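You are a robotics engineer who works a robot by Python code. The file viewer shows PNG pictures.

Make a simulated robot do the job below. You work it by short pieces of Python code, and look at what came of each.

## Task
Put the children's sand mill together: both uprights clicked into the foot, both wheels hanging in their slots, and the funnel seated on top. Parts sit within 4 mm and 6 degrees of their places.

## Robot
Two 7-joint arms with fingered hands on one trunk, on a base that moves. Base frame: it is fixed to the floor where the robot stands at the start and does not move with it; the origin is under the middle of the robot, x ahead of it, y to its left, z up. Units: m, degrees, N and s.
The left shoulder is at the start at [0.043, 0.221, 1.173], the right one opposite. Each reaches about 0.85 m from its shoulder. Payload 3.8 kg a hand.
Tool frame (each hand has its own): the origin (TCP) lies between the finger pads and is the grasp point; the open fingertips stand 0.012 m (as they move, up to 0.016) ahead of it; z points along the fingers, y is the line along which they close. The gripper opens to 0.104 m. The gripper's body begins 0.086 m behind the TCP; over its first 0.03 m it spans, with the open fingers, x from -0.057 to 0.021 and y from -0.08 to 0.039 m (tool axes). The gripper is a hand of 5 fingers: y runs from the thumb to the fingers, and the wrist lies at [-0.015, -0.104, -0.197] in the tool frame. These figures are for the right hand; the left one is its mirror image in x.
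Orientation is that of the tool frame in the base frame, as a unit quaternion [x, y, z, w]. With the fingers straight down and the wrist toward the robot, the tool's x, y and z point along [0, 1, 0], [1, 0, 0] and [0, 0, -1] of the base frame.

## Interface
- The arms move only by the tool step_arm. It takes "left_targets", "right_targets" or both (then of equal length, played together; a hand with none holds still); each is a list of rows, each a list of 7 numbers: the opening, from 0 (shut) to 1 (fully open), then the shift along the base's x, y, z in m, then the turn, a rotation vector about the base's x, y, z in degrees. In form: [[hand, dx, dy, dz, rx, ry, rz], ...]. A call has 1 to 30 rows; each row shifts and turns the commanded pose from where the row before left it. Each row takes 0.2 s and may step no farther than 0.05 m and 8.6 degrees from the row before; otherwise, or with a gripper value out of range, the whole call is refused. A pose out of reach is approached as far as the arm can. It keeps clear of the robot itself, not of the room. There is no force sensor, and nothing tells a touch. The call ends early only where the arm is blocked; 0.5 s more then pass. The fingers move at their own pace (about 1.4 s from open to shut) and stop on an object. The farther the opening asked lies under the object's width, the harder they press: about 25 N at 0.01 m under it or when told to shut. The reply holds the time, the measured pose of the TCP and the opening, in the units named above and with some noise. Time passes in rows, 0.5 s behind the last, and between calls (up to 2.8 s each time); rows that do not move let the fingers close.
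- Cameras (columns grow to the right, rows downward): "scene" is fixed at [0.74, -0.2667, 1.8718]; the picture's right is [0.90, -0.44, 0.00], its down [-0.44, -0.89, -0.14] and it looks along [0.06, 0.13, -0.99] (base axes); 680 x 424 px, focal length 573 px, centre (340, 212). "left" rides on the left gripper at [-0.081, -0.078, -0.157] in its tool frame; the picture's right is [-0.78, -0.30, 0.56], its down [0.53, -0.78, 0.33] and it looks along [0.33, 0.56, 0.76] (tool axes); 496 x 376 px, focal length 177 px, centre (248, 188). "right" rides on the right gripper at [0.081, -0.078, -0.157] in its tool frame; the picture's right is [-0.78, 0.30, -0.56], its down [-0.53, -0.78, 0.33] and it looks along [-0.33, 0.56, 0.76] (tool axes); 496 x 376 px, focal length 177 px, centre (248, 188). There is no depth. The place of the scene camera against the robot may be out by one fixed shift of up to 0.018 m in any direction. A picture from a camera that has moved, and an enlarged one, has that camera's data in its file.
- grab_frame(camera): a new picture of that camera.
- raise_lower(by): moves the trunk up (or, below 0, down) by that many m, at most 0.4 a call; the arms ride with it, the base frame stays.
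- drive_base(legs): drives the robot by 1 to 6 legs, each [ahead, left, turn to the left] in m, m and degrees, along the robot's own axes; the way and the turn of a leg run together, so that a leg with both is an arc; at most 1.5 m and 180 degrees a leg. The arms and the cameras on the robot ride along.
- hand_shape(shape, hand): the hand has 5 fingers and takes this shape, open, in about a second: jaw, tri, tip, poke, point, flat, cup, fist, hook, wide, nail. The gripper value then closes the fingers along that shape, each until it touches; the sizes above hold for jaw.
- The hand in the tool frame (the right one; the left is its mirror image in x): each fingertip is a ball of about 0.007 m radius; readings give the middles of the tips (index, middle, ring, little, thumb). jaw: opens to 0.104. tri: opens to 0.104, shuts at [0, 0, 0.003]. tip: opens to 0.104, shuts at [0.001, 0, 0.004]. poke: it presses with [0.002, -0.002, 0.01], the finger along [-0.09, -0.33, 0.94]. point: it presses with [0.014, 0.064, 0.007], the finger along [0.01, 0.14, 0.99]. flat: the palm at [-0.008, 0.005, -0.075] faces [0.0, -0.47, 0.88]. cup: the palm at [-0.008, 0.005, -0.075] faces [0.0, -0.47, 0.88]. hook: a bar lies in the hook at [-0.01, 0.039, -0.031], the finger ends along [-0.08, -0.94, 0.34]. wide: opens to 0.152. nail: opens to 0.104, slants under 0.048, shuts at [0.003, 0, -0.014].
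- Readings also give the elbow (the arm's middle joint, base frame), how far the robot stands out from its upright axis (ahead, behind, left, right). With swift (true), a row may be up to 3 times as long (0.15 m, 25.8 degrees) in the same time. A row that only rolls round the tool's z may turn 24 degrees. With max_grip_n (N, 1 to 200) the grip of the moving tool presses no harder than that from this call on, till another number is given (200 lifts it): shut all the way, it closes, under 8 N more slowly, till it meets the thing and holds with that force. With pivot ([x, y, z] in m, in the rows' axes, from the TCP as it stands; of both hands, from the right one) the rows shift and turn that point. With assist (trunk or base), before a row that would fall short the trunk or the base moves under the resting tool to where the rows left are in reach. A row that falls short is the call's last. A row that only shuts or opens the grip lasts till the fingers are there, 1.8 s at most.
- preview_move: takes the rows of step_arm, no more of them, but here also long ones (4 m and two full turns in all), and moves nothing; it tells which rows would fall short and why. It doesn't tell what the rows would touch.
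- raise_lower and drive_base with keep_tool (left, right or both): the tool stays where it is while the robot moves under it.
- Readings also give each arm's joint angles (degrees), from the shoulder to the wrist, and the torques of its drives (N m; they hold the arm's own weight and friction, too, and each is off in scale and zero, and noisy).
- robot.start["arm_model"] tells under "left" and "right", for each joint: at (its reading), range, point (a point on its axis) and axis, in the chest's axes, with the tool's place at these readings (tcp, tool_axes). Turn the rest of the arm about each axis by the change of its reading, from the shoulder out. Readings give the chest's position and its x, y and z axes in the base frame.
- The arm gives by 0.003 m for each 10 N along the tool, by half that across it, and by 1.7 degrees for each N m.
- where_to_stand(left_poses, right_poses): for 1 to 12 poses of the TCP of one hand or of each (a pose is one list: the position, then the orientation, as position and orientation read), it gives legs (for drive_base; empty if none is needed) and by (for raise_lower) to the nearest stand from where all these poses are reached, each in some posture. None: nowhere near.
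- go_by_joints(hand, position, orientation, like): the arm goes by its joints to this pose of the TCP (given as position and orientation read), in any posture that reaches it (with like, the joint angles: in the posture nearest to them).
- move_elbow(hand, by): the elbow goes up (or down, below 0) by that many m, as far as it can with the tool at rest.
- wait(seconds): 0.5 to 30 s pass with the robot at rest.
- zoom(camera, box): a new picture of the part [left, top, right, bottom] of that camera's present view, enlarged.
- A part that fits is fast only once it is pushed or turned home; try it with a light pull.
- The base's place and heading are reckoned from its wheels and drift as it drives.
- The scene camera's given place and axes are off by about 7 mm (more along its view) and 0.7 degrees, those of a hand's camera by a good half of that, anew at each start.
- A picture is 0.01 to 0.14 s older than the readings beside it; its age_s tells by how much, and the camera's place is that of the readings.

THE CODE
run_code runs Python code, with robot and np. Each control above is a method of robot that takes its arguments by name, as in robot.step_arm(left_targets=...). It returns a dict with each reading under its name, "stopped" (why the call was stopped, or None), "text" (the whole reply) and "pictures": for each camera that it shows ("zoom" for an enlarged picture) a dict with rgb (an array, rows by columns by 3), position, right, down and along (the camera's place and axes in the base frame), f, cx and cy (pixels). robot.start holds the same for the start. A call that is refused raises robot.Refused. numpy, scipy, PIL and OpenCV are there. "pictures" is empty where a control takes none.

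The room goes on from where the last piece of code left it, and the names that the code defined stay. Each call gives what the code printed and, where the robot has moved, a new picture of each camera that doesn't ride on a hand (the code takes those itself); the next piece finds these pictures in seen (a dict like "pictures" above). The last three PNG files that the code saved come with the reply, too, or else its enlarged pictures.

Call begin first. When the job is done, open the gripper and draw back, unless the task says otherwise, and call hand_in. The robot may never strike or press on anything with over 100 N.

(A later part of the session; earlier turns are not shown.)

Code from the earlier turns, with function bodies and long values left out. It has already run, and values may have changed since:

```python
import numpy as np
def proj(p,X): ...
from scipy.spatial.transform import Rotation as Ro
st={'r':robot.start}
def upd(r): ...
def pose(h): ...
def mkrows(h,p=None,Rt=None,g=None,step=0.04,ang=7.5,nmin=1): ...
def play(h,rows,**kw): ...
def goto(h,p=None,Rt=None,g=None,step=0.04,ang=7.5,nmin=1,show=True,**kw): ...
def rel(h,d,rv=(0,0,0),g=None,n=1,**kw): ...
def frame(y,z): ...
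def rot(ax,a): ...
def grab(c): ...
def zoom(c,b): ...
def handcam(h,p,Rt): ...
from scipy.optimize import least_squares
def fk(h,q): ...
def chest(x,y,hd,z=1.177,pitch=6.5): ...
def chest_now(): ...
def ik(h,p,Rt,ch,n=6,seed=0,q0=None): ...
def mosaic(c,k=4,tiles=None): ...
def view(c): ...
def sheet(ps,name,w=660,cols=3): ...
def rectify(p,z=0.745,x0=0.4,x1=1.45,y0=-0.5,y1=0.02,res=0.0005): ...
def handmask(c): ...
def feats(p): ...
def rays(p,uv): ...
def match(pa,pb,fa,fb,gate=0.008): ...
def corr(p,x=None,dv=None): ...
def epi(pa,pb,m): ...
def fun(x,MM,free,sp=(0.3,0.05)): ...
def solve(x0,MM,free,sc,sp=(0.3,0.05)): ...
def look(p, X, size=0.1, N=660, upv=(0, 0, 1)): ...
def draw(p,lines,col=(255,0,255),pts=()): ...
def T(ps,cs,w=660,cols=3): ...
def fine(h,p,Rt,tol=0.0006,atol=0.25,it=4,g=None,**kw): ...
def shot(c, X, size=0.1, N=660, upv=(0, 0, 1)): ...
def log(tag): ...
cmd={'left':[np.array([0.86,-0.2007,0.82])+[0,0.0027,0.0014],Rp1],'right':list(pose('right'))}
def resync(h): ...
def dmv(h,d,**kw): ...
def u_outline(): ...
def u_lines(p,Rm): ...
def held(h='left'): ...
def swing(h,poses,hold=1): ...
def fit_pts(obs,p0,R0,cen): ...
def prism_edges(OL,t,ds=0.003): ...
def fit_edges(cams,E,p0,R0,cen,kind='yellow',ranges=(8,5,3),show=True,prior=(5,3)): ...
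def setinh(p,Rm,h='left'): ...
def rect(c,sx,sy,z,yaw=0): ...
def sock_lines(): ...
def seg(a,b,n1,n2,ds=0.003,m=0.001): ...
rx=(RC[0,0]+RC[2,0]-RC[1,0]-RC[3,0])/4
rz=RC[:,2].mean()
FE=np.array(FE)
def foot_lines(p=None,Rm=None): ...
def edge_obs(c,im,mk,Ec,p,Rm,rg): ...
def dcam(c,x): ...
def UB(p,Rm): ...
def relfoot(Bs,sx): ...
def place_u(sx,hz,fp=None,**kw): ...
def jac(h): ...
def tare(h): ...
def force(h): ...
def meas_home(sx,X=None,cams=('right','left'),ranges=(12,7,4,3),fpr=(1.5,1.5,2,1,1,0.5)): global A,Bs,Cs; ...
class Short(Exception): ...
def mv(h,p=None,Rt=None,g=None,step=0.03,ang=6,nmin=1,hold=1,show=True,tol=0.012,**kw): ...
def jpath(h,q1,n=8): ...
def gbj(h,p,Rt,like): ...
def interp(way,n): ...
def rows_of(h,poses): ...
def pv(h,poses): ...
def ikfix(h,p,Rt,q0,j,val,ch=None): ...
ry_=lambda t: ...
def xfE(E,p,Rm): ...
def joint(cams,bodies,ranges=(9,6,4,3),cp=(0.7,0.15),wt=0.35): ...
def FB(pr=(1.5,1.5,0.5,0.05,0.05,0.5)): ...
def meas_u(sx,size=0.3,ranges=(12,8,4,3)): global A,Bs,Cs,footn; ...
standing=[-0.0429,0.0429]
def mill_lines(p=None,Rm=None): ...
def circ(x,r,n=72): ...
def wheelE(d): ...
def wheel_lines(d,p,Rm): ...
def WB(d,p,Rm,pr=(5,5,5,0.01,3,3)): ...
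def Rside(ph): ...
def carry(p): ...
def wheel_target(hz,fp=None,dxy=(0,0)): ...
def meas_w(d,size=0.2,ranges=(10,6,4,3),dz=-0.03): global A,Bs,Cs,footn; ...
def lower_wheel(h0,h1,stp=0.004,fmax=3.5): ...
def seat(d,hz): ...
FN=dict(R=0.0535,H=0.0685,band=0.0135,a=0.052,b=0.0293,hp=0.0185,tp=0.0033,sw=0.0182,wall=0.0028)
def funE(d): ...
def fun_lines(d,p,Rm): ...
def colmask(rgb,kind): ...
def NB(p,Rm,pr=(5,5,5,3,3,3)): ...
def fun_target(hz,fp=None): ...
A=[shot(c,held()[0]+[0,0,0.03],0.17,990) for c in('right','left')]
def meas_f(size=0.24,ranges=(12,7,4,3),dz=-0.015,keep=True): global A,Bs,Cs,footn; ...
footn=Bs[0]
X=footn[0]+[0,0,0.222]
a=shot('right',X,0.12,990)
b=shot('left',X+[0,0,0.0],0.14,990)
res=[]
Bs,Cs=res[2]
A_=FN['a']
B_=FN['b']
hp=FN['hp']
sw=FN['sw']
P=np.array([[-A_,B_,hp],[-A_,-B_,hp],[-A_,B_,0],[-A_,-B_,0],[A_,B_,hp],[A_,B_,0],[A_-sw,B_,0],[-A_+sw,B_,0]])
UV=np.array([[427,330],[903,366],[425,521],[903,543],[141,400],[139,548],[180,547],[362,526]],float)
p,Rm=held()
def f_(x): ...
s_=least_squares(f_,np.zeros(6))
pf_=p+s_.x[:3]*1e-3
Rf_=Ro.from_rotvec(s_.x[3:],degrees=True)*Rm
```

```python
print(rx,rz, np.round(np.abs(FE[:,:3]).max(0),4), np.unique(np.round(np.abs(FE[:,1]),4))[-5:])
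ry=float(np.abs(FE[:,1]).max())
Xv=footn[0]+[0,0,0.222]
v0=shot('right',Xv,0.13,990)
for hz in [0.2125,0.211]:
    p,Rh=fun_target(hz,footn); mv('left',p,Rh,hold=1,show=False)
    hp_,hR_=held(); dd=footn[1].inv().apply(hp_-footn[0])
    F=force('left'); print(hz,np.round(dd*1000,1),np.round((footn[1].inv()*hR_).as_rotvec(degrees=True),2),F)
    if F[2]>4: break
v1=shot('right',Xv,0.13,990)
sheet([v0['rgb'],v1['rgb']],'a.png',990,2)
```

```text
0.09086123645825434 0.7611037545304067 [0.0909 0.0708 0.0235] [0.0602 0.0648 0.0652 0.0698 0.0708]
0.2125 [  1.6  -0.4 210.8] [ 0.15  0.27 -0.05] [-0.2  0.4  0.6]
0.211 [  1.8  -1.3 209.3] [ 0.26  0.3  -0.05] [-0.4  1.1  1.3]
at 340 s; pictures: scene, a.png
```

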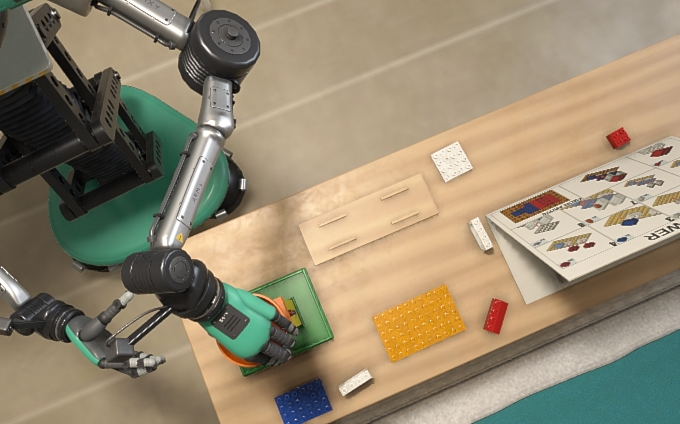

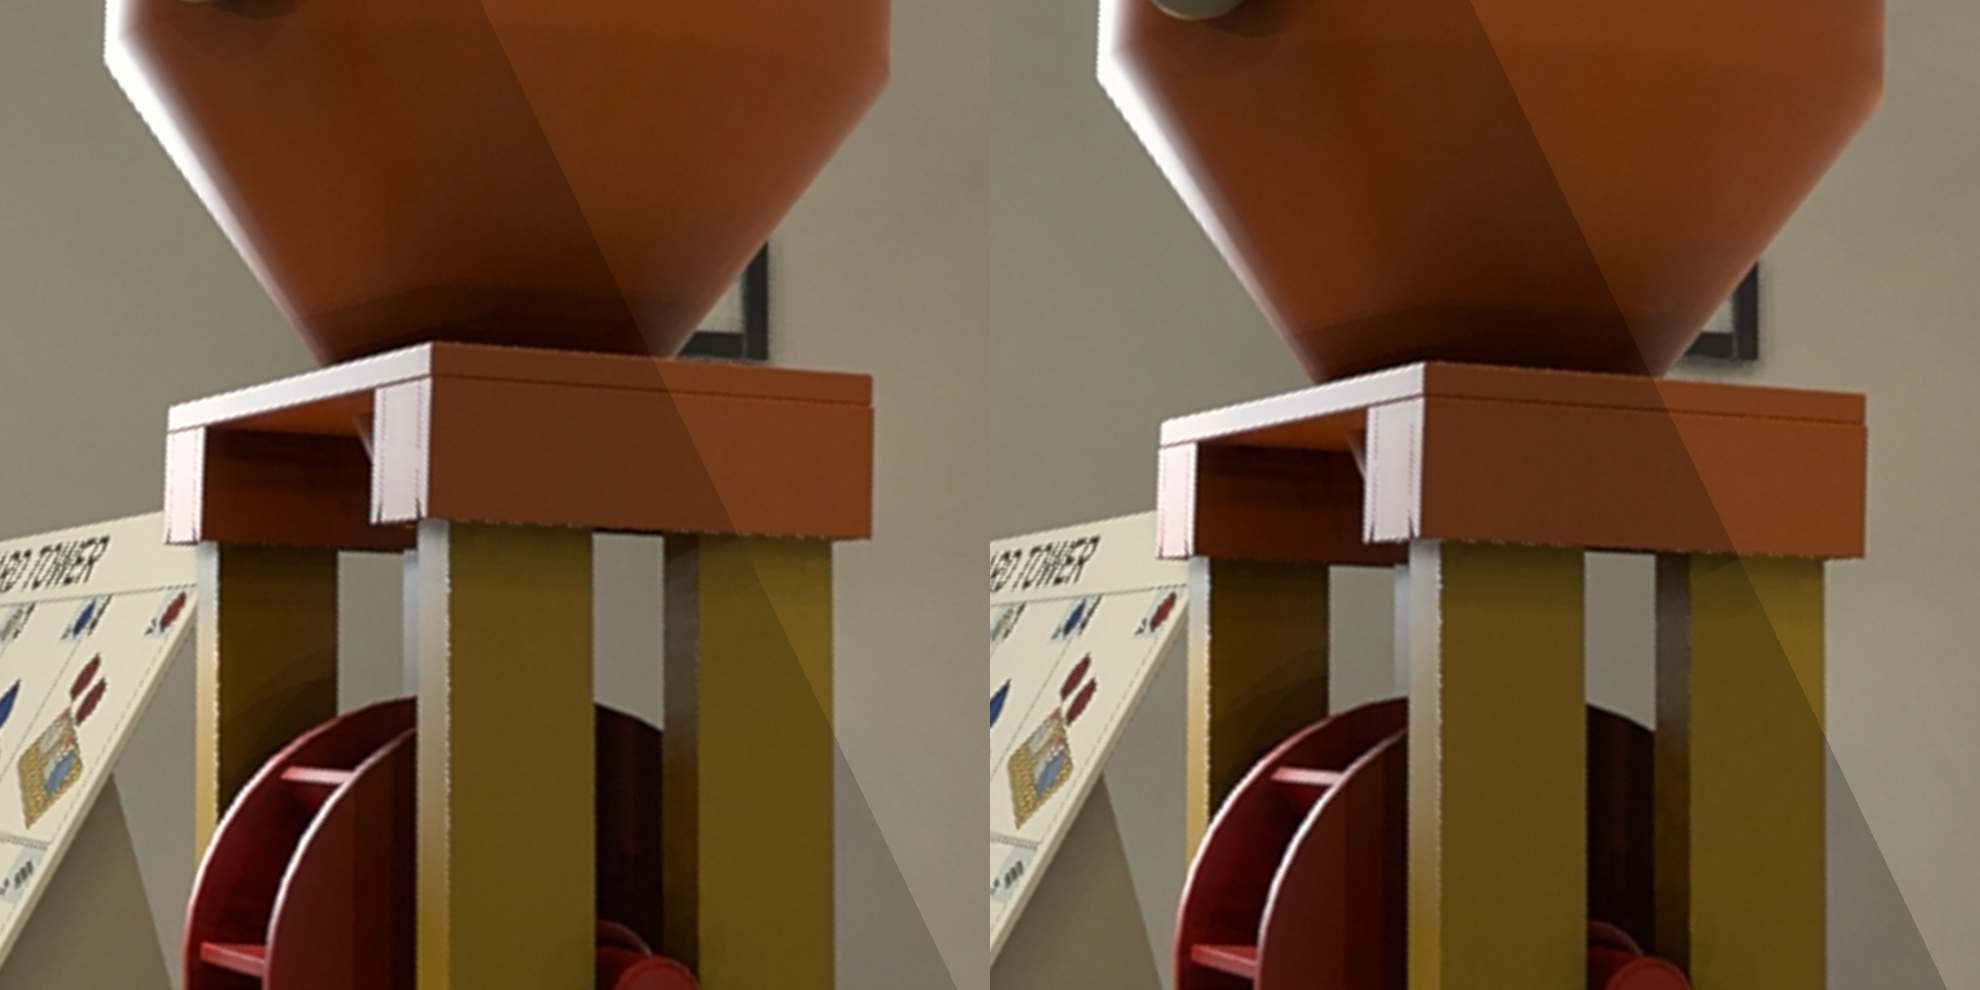

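```python
for hz in [0.209,0.207,0.205,0.2035,0.202,0.2005,0.199]:
    p,Rh=fun_target(hz,footn); mv('left',p,Rh,hold=1,show=False)
    hp_,hR_=held(); dd=footn[1].inv().apply(hp_-footn[0])
    F=force('left'); print(hz,np.round(dd*1000,1),np.round((footn[1].inv()*hR_).as_rotvec(degrees=True),2),F)
    if F[2]>5: break
v2=shot('right',Xv,0.13,990)
sheet([v1['rgb'],v2['rgb']],'a.png',990,2)
```

```text
0.209 [  0.9  -0.8 207.7] [ 0.26  0.3  -0.05] [-0.2  1.   0.8]
0.207 [  1.3  -0.6 206. ] [ 0.29  0.18 -0.05] [0.1 0.3 0.4]
0.205 [  1.5  -1.  204.7] [ 0.15  0.27 -0.05] [-0.   0.5  2.1]
0.2035 [  1.4  -0.9 204.4] [ 0.04  0.24 -0.05] [0.8 0.2 4.5]
0.202 [ -0.1  -0.6 204.2] [-0.32  0.27  0.06] [0.4 1.5 6.3]
at 342 s; pictures: scene, a.png
```

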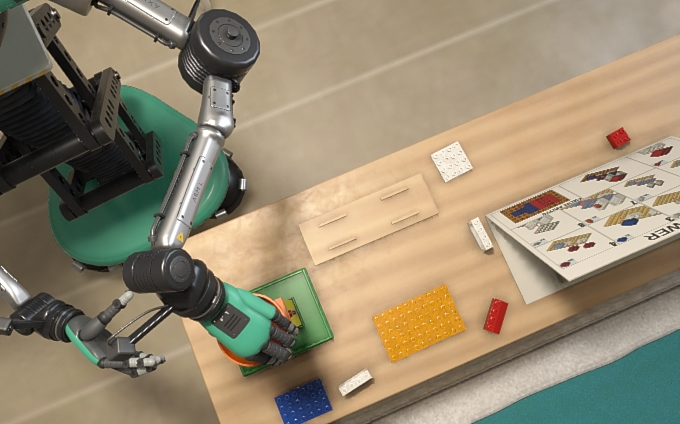

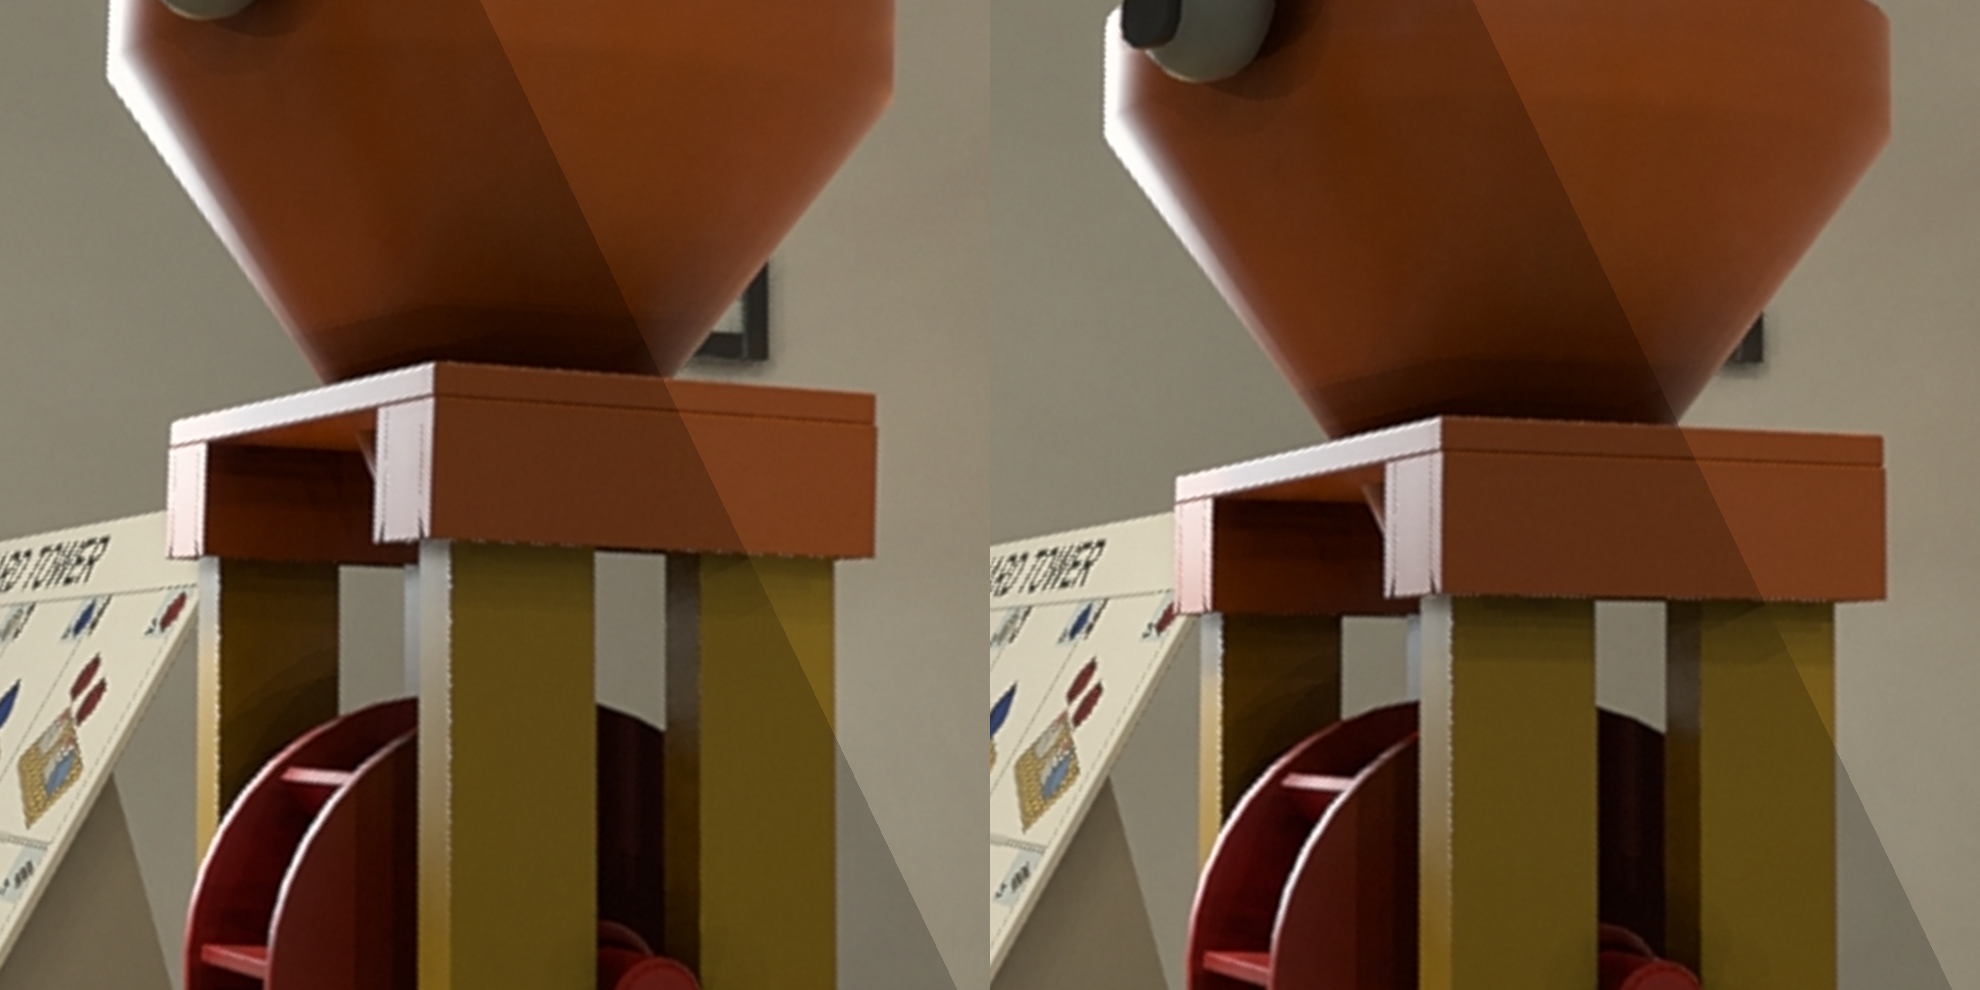

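```python
meas_f(keep=False,ranges=(14,9,6,4,3))
```

```text
n [0, 127, 176, 129, 35, 0, 107, 220] med 0.43 cams [-0.47  0.43 -2.12  0.01  0.13  0.01  0.73  0.63  0.66  0.13  0.08  0.05]
funnel vs foot mm [  0.5  -0.8 203.8] turn [ 0.3   0.12 -0.11] foot [ 0.641  -0.2057  0.754 ] [ 0.   -0.01  0.31]
at 342 s; pictures: a.png
```

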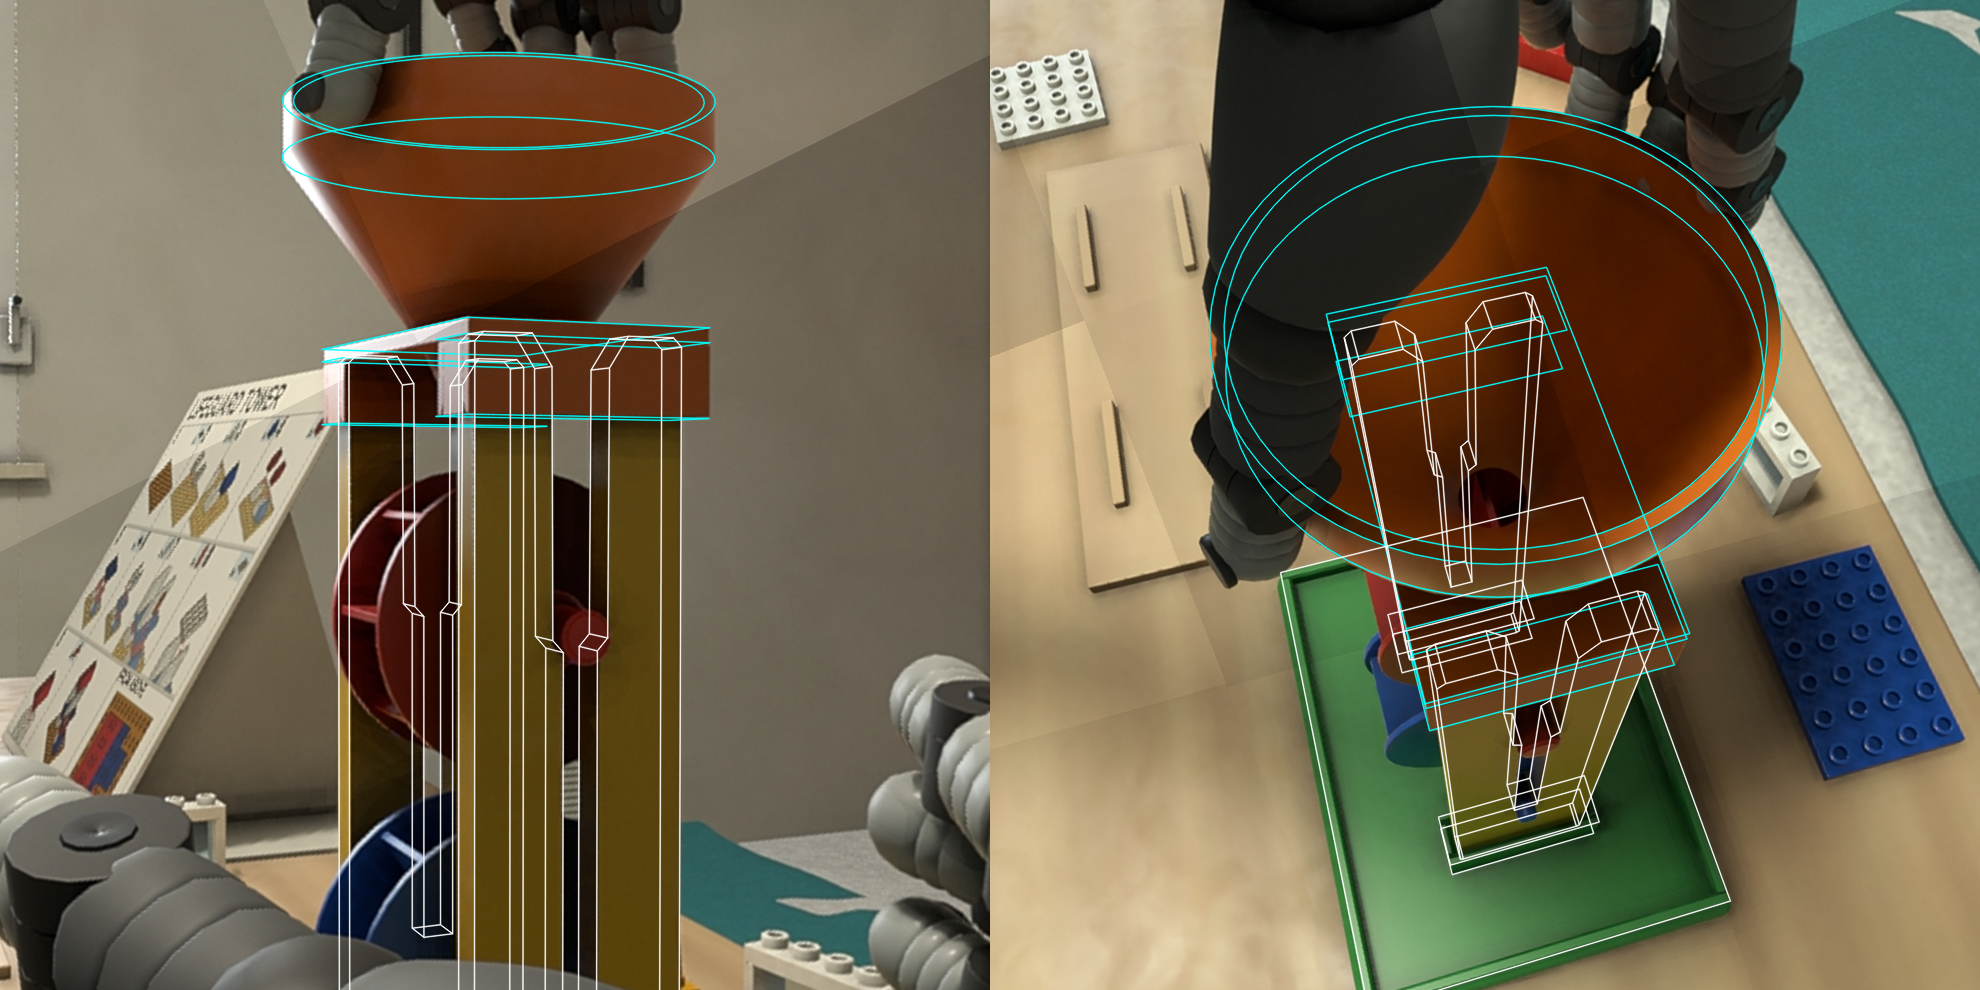

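```python
for hz in [0.2005,0.199,0.198,0.197]:
    p,Rh=fun_target(hz,footn); mv('left',p,Rh,hold=1,show=False)
    hp_,hR_=held(); dd=footn[1].inv().apply(hp_-footn[0])
    F=force('left'); print(hz,np.round(dd*1000,1),np.round((footn[1].inv()*hR_).as_rotvec(degrees=True),2),F,st['r']['left_gripper_width'])
    if F[2]>11: break
v3=shot('right',Xv,0.13,990)
sheet([v2['rgb'],v3['rgb']],'a.png',990,2)
```

```text
0.2005 [  0.1  -0.9 204.2] [-0.52  0.11 -0.05] [-0.1  1.3  7.7] 0.1036
0.199 [ -0.1  -0.8 204. ] [-0.54  0.22  0.06] [-0.3  0.9 10.8] 0.1036
0.198 [ -0.1  -0.9 203.8] [-0.54  0.22  0.06] [ 0.1  0.7 11.7] 0.1035
at 344 s; pictures: scene, a.png
```

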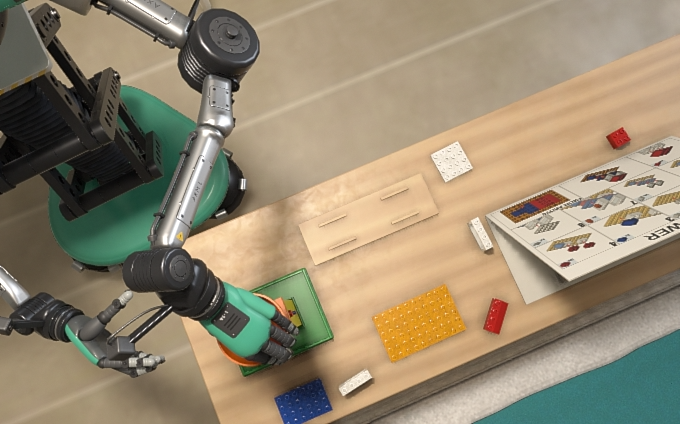

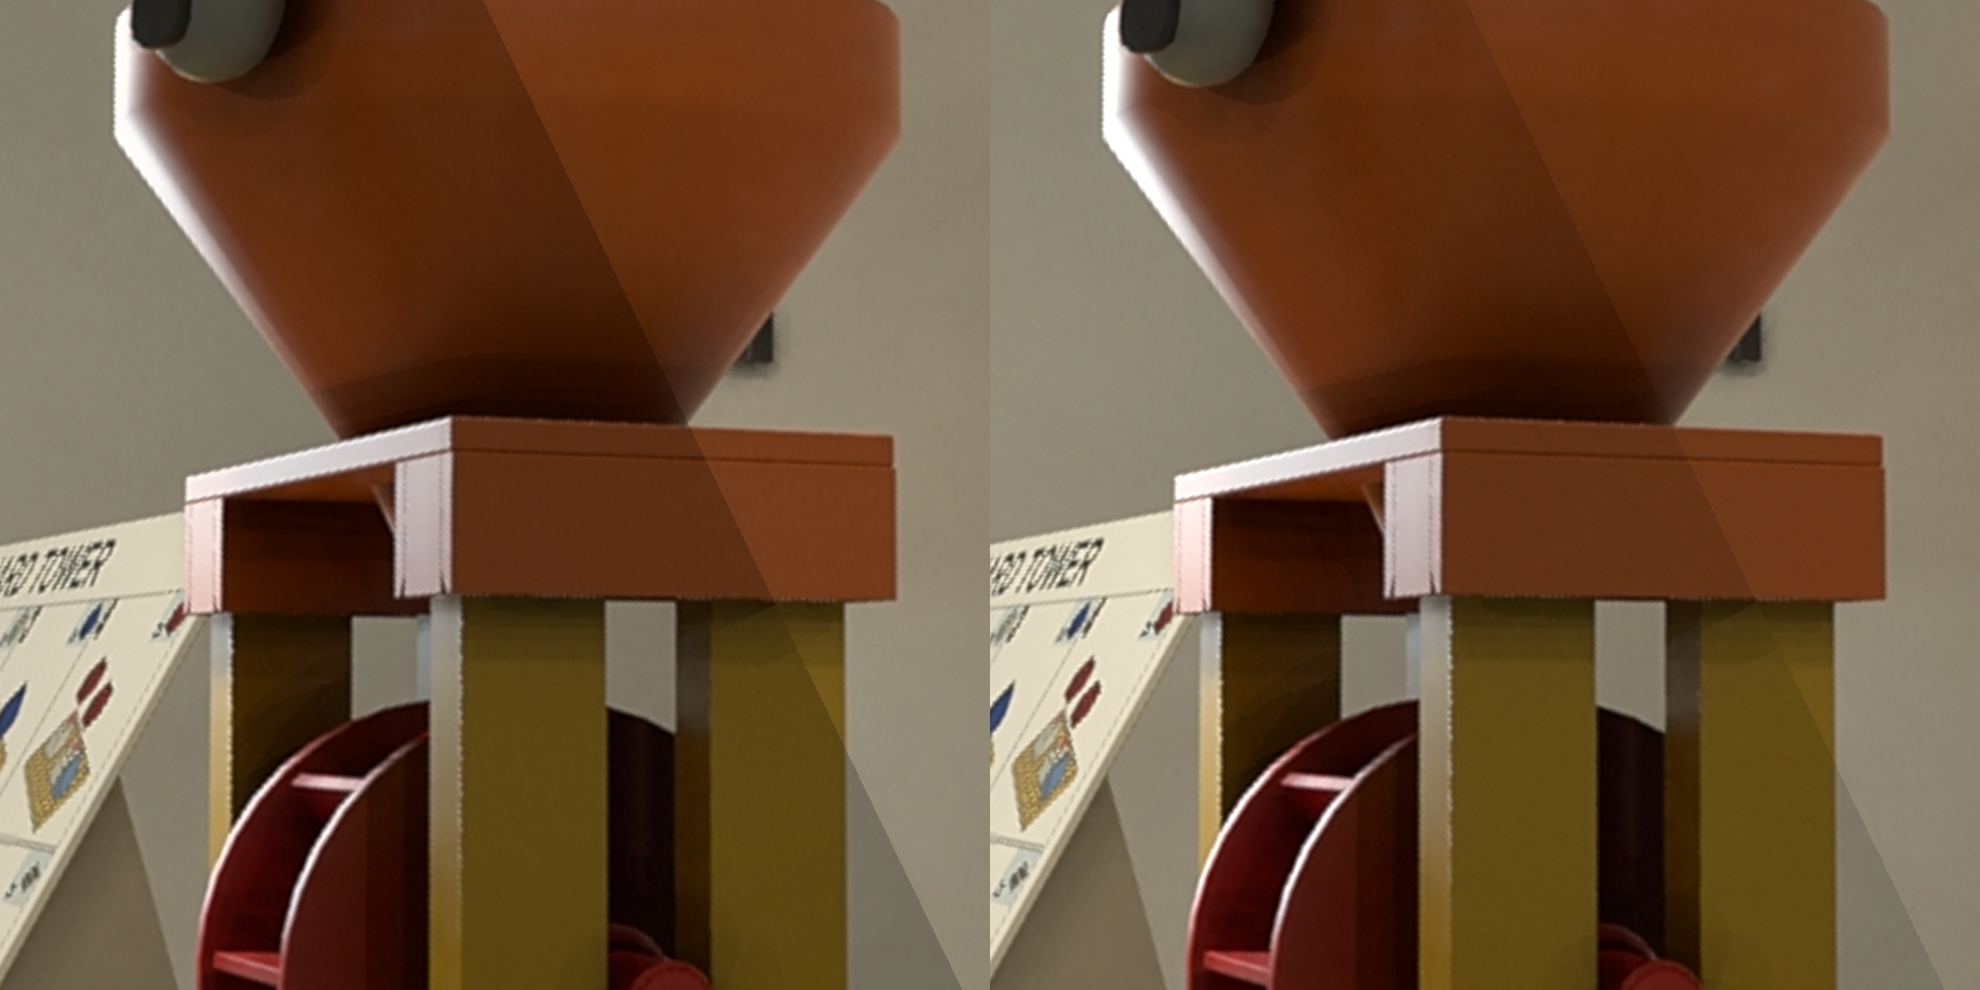

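```python
for hz in [0.202,0.205,0.207,0.2085]:
    p,Rh=fun_target(hz,footn); mv('left',p,Rh,hold=1,show=False)
    hp_,hR_=held(); dd=footn[1].inv().apply(hp_-footn[0])
    F=force('left'); print(hz,np.round(dd*1000,1),np.round((footn[1].inv()*hR_).as_rotvec(degrees=True),2),F,st['r']['left_gripper_width'])
    if F[2]<-5: break
v4=shot('right',Xv,0.13,990)
sheet([v3['rgb'],v4['rgb']],'a.png',990,2)
```

```text
0.202 [  0.1  -0.7 204.1] [-0.32  0.27 -0.05] [0.  1.4 6.9] 0.0983
0.205 [  0.2  -0.5 204.5] [-0.18  0.19 -0.05] [ 0.3 -1.   1.8] 0.0983
0.207 [  0.5  -1.  204.8] [-0.07  0.21 -0.05] [ 0.5 -0.4 -0.1] 0.0984
0.2085 [  0.5  -1.3 207. ] [-0.07  0.21 -0.05] [ 0.  -0.5 -0.5] 0.0984
at 346 s; pictures: scene, a.png
```

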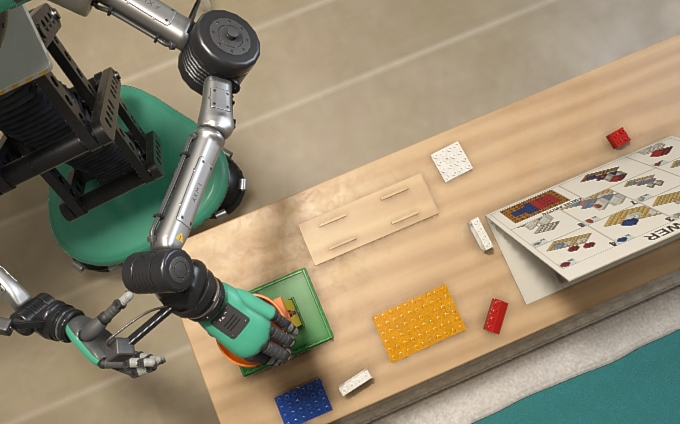

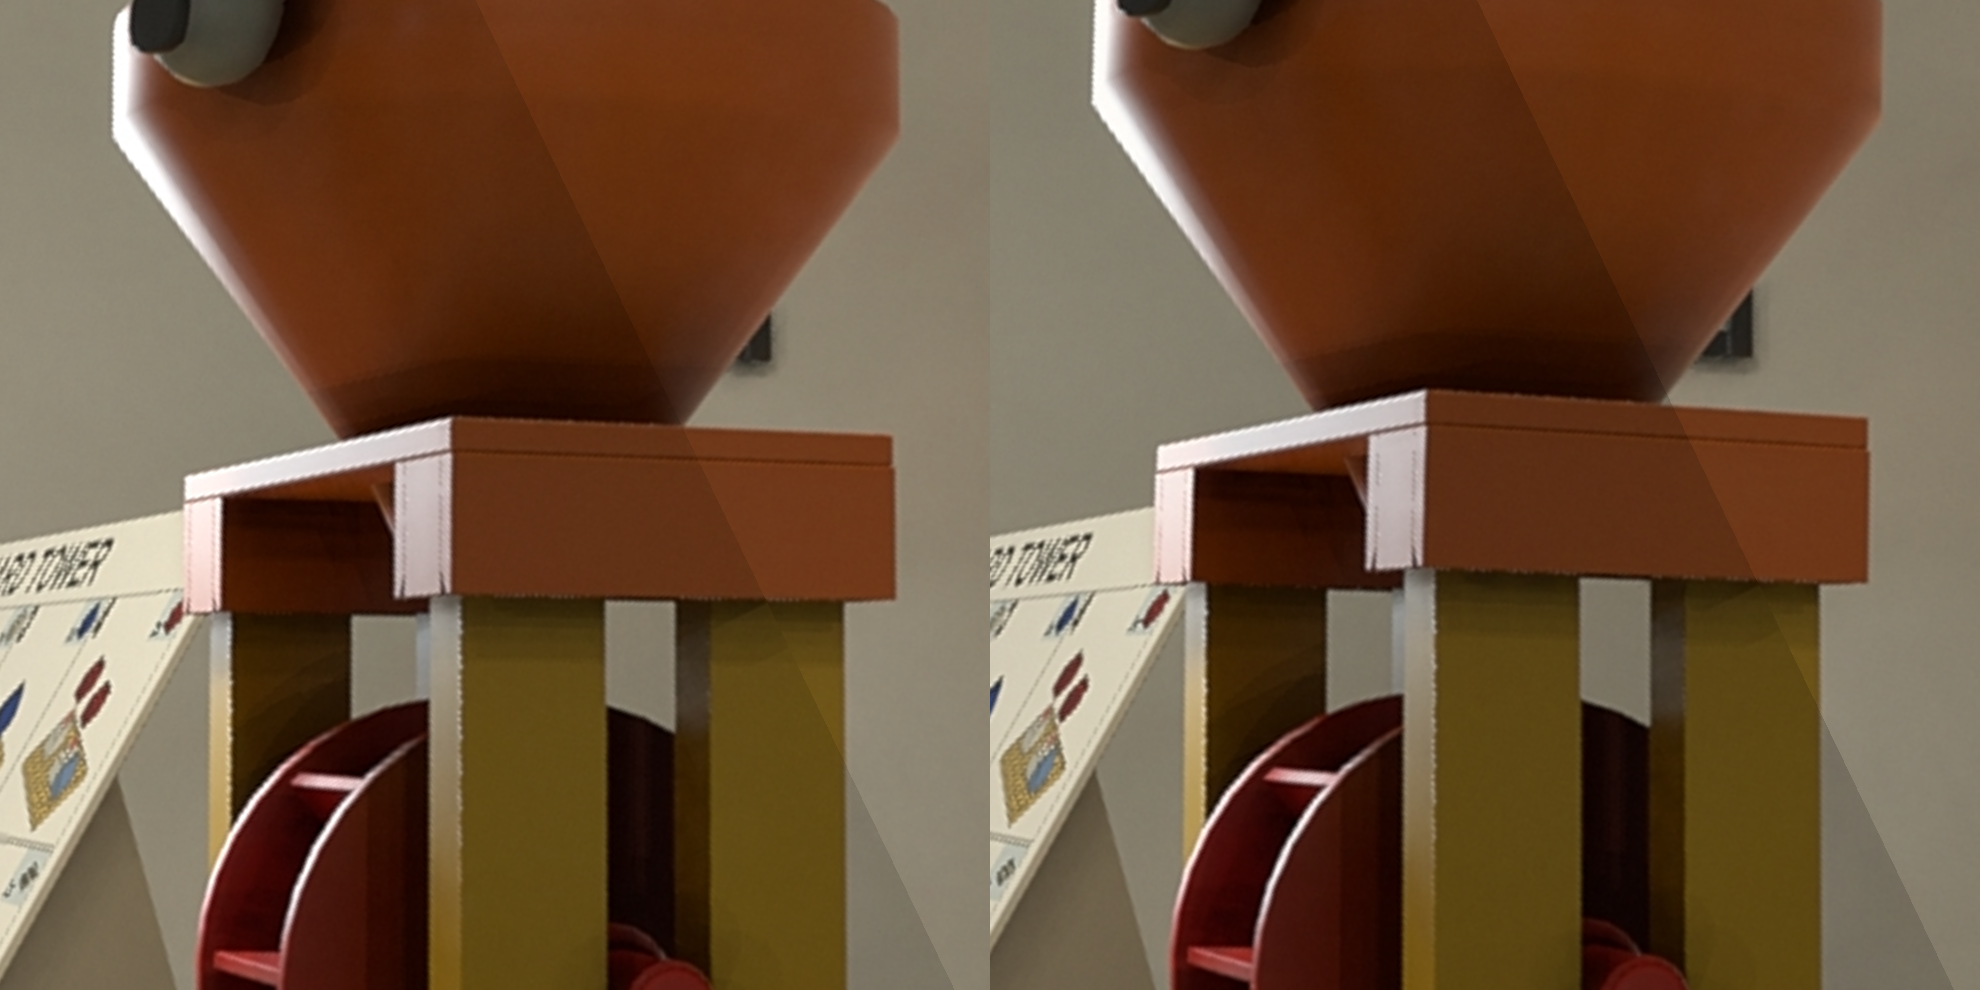

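```python
for hz in [0.206,0.203,0.200,0.198,0.1965,0.195,0.194,0.193]:
    p,Rh=fun_target(hz,footn); mv('left',p+[0,0,0],Rh,hold=1,show=False,tol=0.02)
    hp_,hR_=held(); dd=footn[1].inv().apply(hp_-footn[0])
    F=force('left'); print(hz,np.round(dd*1000,1),np.round((footn[1].inv()*hR_).as_rotvec(degrees=True),2),F,st['r']['left_gripper_width'])
    if F[2]>17 or dd[2]<0.2005: break
v5=shot('right',Xv,0.13,990)
sheet([v3['rgb'],v5['rgb']],'a.png',990,2)
```

```text
0.206 [  1.   -1.  205.2] [-0.07  0.21 -0.05] [0.1 0.6 1. ] 0.0988
0.203 [  1.3  -1.4 204.8] [-0.32  0.27 -0.05] [0.1 1.3 4.8] 0.0988
0.2 [  1.2  -1.4 204.5] [-0.43  0.25 -0.05] [-0.2  1.8  8.6] 0.1039
0.198 [  1.3  -1.6 203.9] [-0.4   0.13 -0.05] [-0.   0.7 11.4] 0.1039
0.1965 [  1.4  -1.8 203.7] [-0.52  0.11 -0.05] [-0.   0.7 13.3] 0.1039
0.195 [  1.2  -2.1 203.5] [-0.77  0.16 -0.06] [ 0.1  1.  16.3] 0.1039
0.194 [  1.2  -2.2 203.4] [-0.77  0.16 -0.06] [ 0.1  2.1 17. ] 0.0984
0.193 [  1.1  -2.1 204. ] [-0.88  0.14  0.05] [ 0.6  0.6 17.5] 0.0984
at 351 s; pictures: scene, a.png
```

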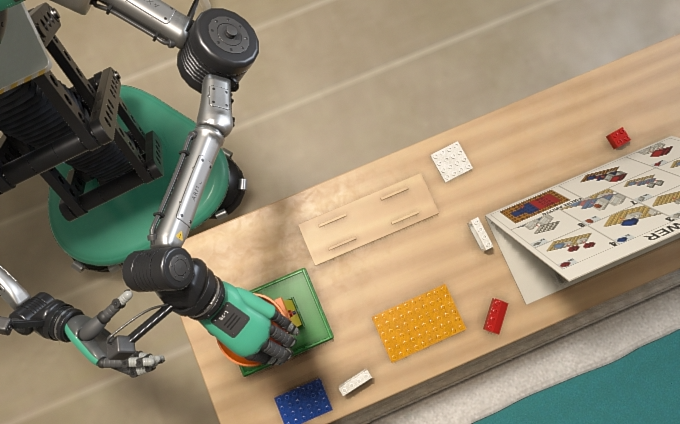

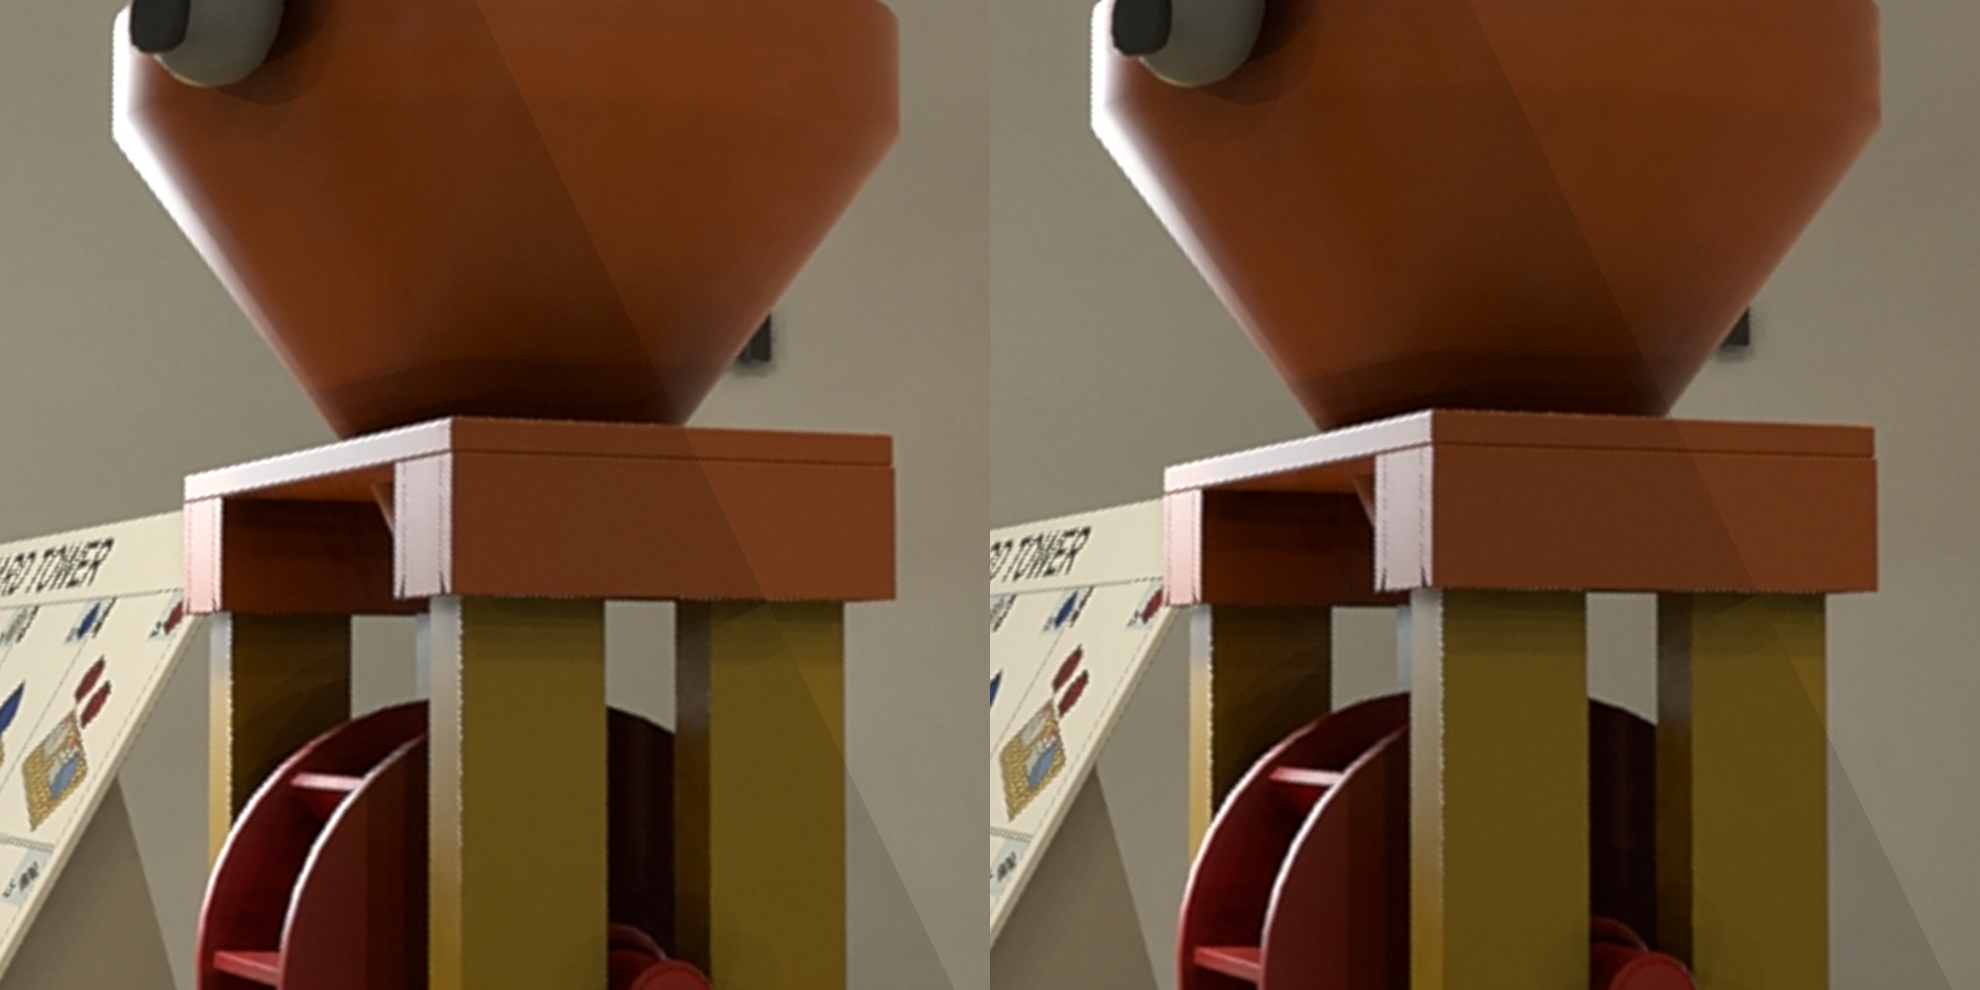

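```python
for hz in [0.198,0.202,0.205]:
    p,Rh=fun_target(hz,footn); mv('left',p,Rh,hold=1,show=False,tol=0.02)
    hp_,hR_=held(); dd=footn[1].inv().apply(hp_-footn[0])
    F=force('left'); print(hz,np.round(dd*1000,1),F,st['r']['left_gripper_width'])
mv('left',g=0.75,hold=3)
mv('left',g=0.88,hold=2)
print([ (k,v) for k,v in st['r'].items() if 'tip' in k and 'left' in k])
meas_f(keep=False,ranges=(14,9,6,4,3))
```

```text
0.198 [  1.3  -1.7 204.5] [ 0.4 -0.1 10.2] 0.0984
0.202 [  1.3  -2.2 203.6] [-0.1  0.8  6.4] 0.0984
0.205 [  1.2  -2.1 204. ] [ 0.  -0.7  1.7] 0.0984
left [ 0.6374 -0.2082  1.0298] err [ 1.5 -1.9 -1.5] [ 0.   0.2 -0.1] w 0.1141 q [ 56  39 -43  95  29 -92  55]
left [ 0.6375 -0.2082  1.0297] err [ 1.6 -1.9 -1.6] [ 0.   0.2 -0.1] w 0.1344 q [ 56  39 -43  95  29 -92  55]
[('left_fingertips', [[-0.0063, 0.0732, -0.0068], [0.0108, 0.0743, -0.0068], [0.0283, 0.0744, -0.0092], [0.0441, 0.0695, -0.0292], [0.0002, -0.0744, -0.0078]])]
n [0, 115, 178, 129, 47, 0, 131, 236] med 0.42 cams [-1.71  0.18 -1.17 -0.02  0.07  0.1   1.67  0.25  0.38  0.02  0.01 -0.06]
funnel vs foot mm [  0.3  -0.6 204.1] turn [-0.01 -0.    0.09] foot [ 0.6415 -0.205   0.7539] [ 0.01 -0.01 -0.24]
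at 355 s; pictures: scene, a.png
```

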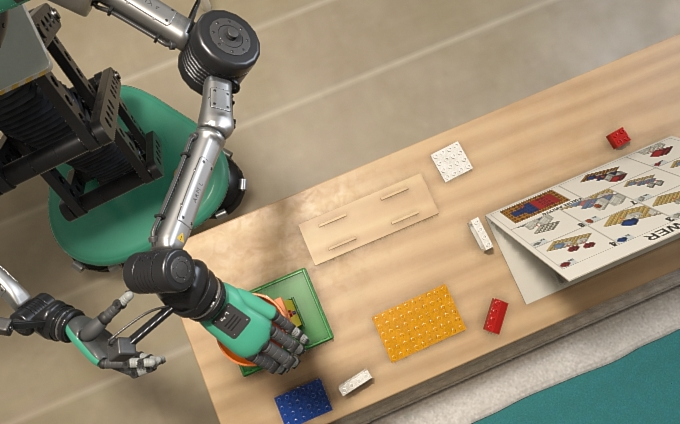

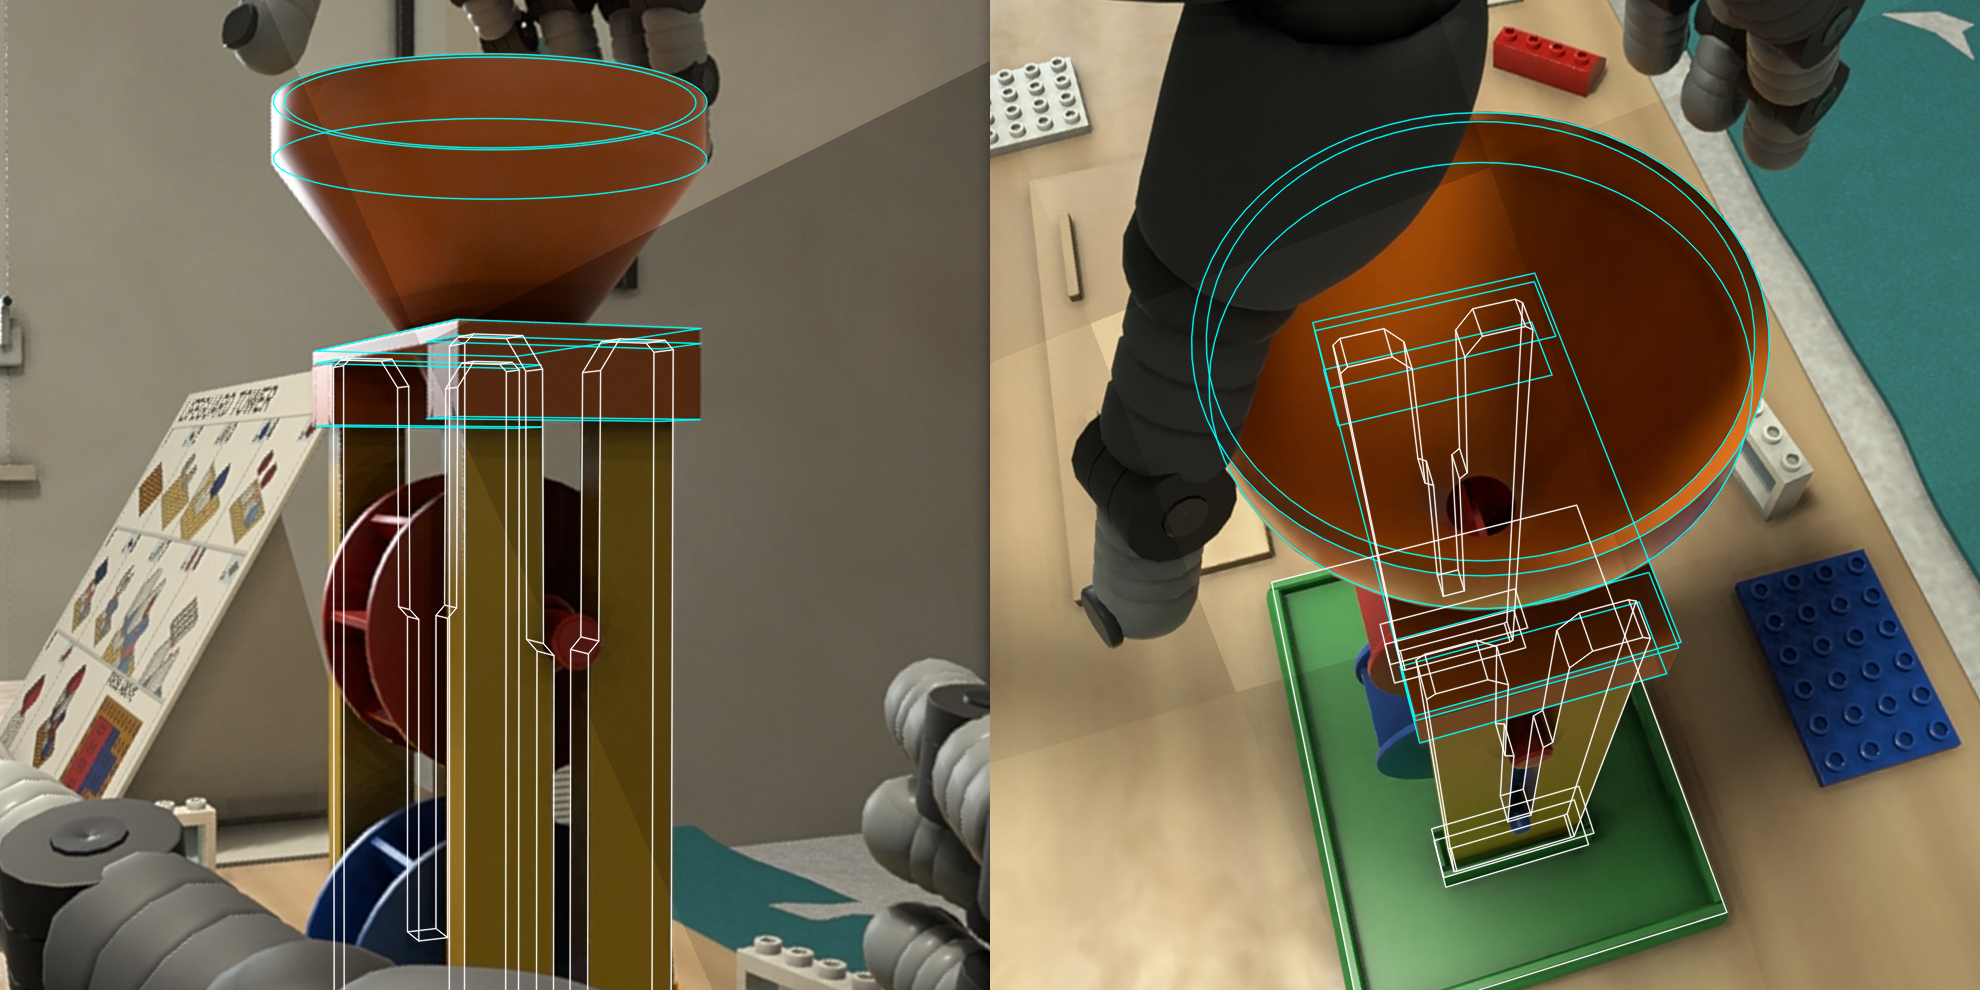

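```python
p0_,R0_=cmd['left']
for way in ([ (p0_+[0,0,0.045],R0_),(p0_+[0.10,0.06,0.045],R0_),(p0_+[0.17,0.10,0.02],R0_)],
            [ (p0_+[0,0,0.045],R0_),(p0_+[0.0,0.12,0.045],R0_)]):
    print(pv('left',way))
print(robot.start['arm_model']['left'])
```

```text
every row is in reach
None
every row is in reach
None
{'at': [40.57, 3.39, -33.25, 119.07, 1.33, -114.8, 33.95], 'range': [[-66.0, 170.0], [-23.0, 147.0], [-147.0, 147.0], [2.0, 144.0], [-164.0, 164.0], [-115.0, 115.0], [-172.0, 172.0]], 'point': [[0.0398, 0.1522, 0.0002], [0.0398, 0.2212, 0.0002], [0.0967, 0.2264, -0.0662], [0.2488, 0.2223, -0.2058], [0.3021, 0.1627, -0.1316], [0.3596, 0.0496, 0.0518], [0.3975, 0.0497, 0.0119]], 'axis': [[0.0, -1.0, 0.0001], [0.7595, 0.0001, 0.6505], [-0.6494, -0.059, 0.7582], [-0.3843, -0.8349, -0.3941], [-0.258, 0.507, -0.8224], [-0.4048, -0.8296, -0.3845], [-0.6881, -0.0005, 0.7256]], 'slides': [False, False, False, False, False, False, False], 'tcp': [0.4857, 0.0347, -0.1324], 'tool_axes': [[-0.0005, 1.0, 0.0002], [0.9936, 0.0005, 0.1129], [0.1129, 0.0002, -0.9936]]}
at 355 s; pictures: scene
```

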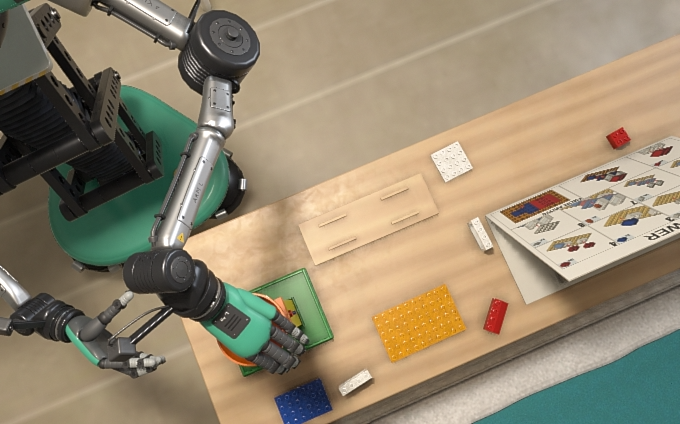

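```python
mv('left',p0_+[0,0,0.045],R0_,step=0.012)
mv('left',p0_+[0.10,0.06,0.045],R0_,step=0.025)
mv('left',p0_+[0.17,0.10,0.02],R0_,step=0.025)
Xm=footn[0]+[0,0,0.13]
w1=shot('right',Xm,0.34,990); w2=shot('left',Xm,0.36,990)
sheet([w1['rgb'],w2['rgb']],'a.png',990,2)
```

```text
left [ 0.6362 -0.2074  1.0753] err [ 0.3 -1.1 -1. ] [ 0.   0.2 -0.1] w 0.1344 q [ 61  39 -42  95  32 -97  53]
left [ 0.7371 -0.1463  1.0775] err [ 1.2 -0.   1.2] [ 0.   0.2 -0.1] w 0.1344 q [ 50  59 -32 106  43 -91  50]
left [ 0.8071 -0.1087  1.0512] err [ 1.2 -2.4 -0.1] [ 0.   0.2 -0.1] w 0.1344 q [ 35  74 -24 108  52 -77  48]
at 360 s; pictures: scene, a.png
```

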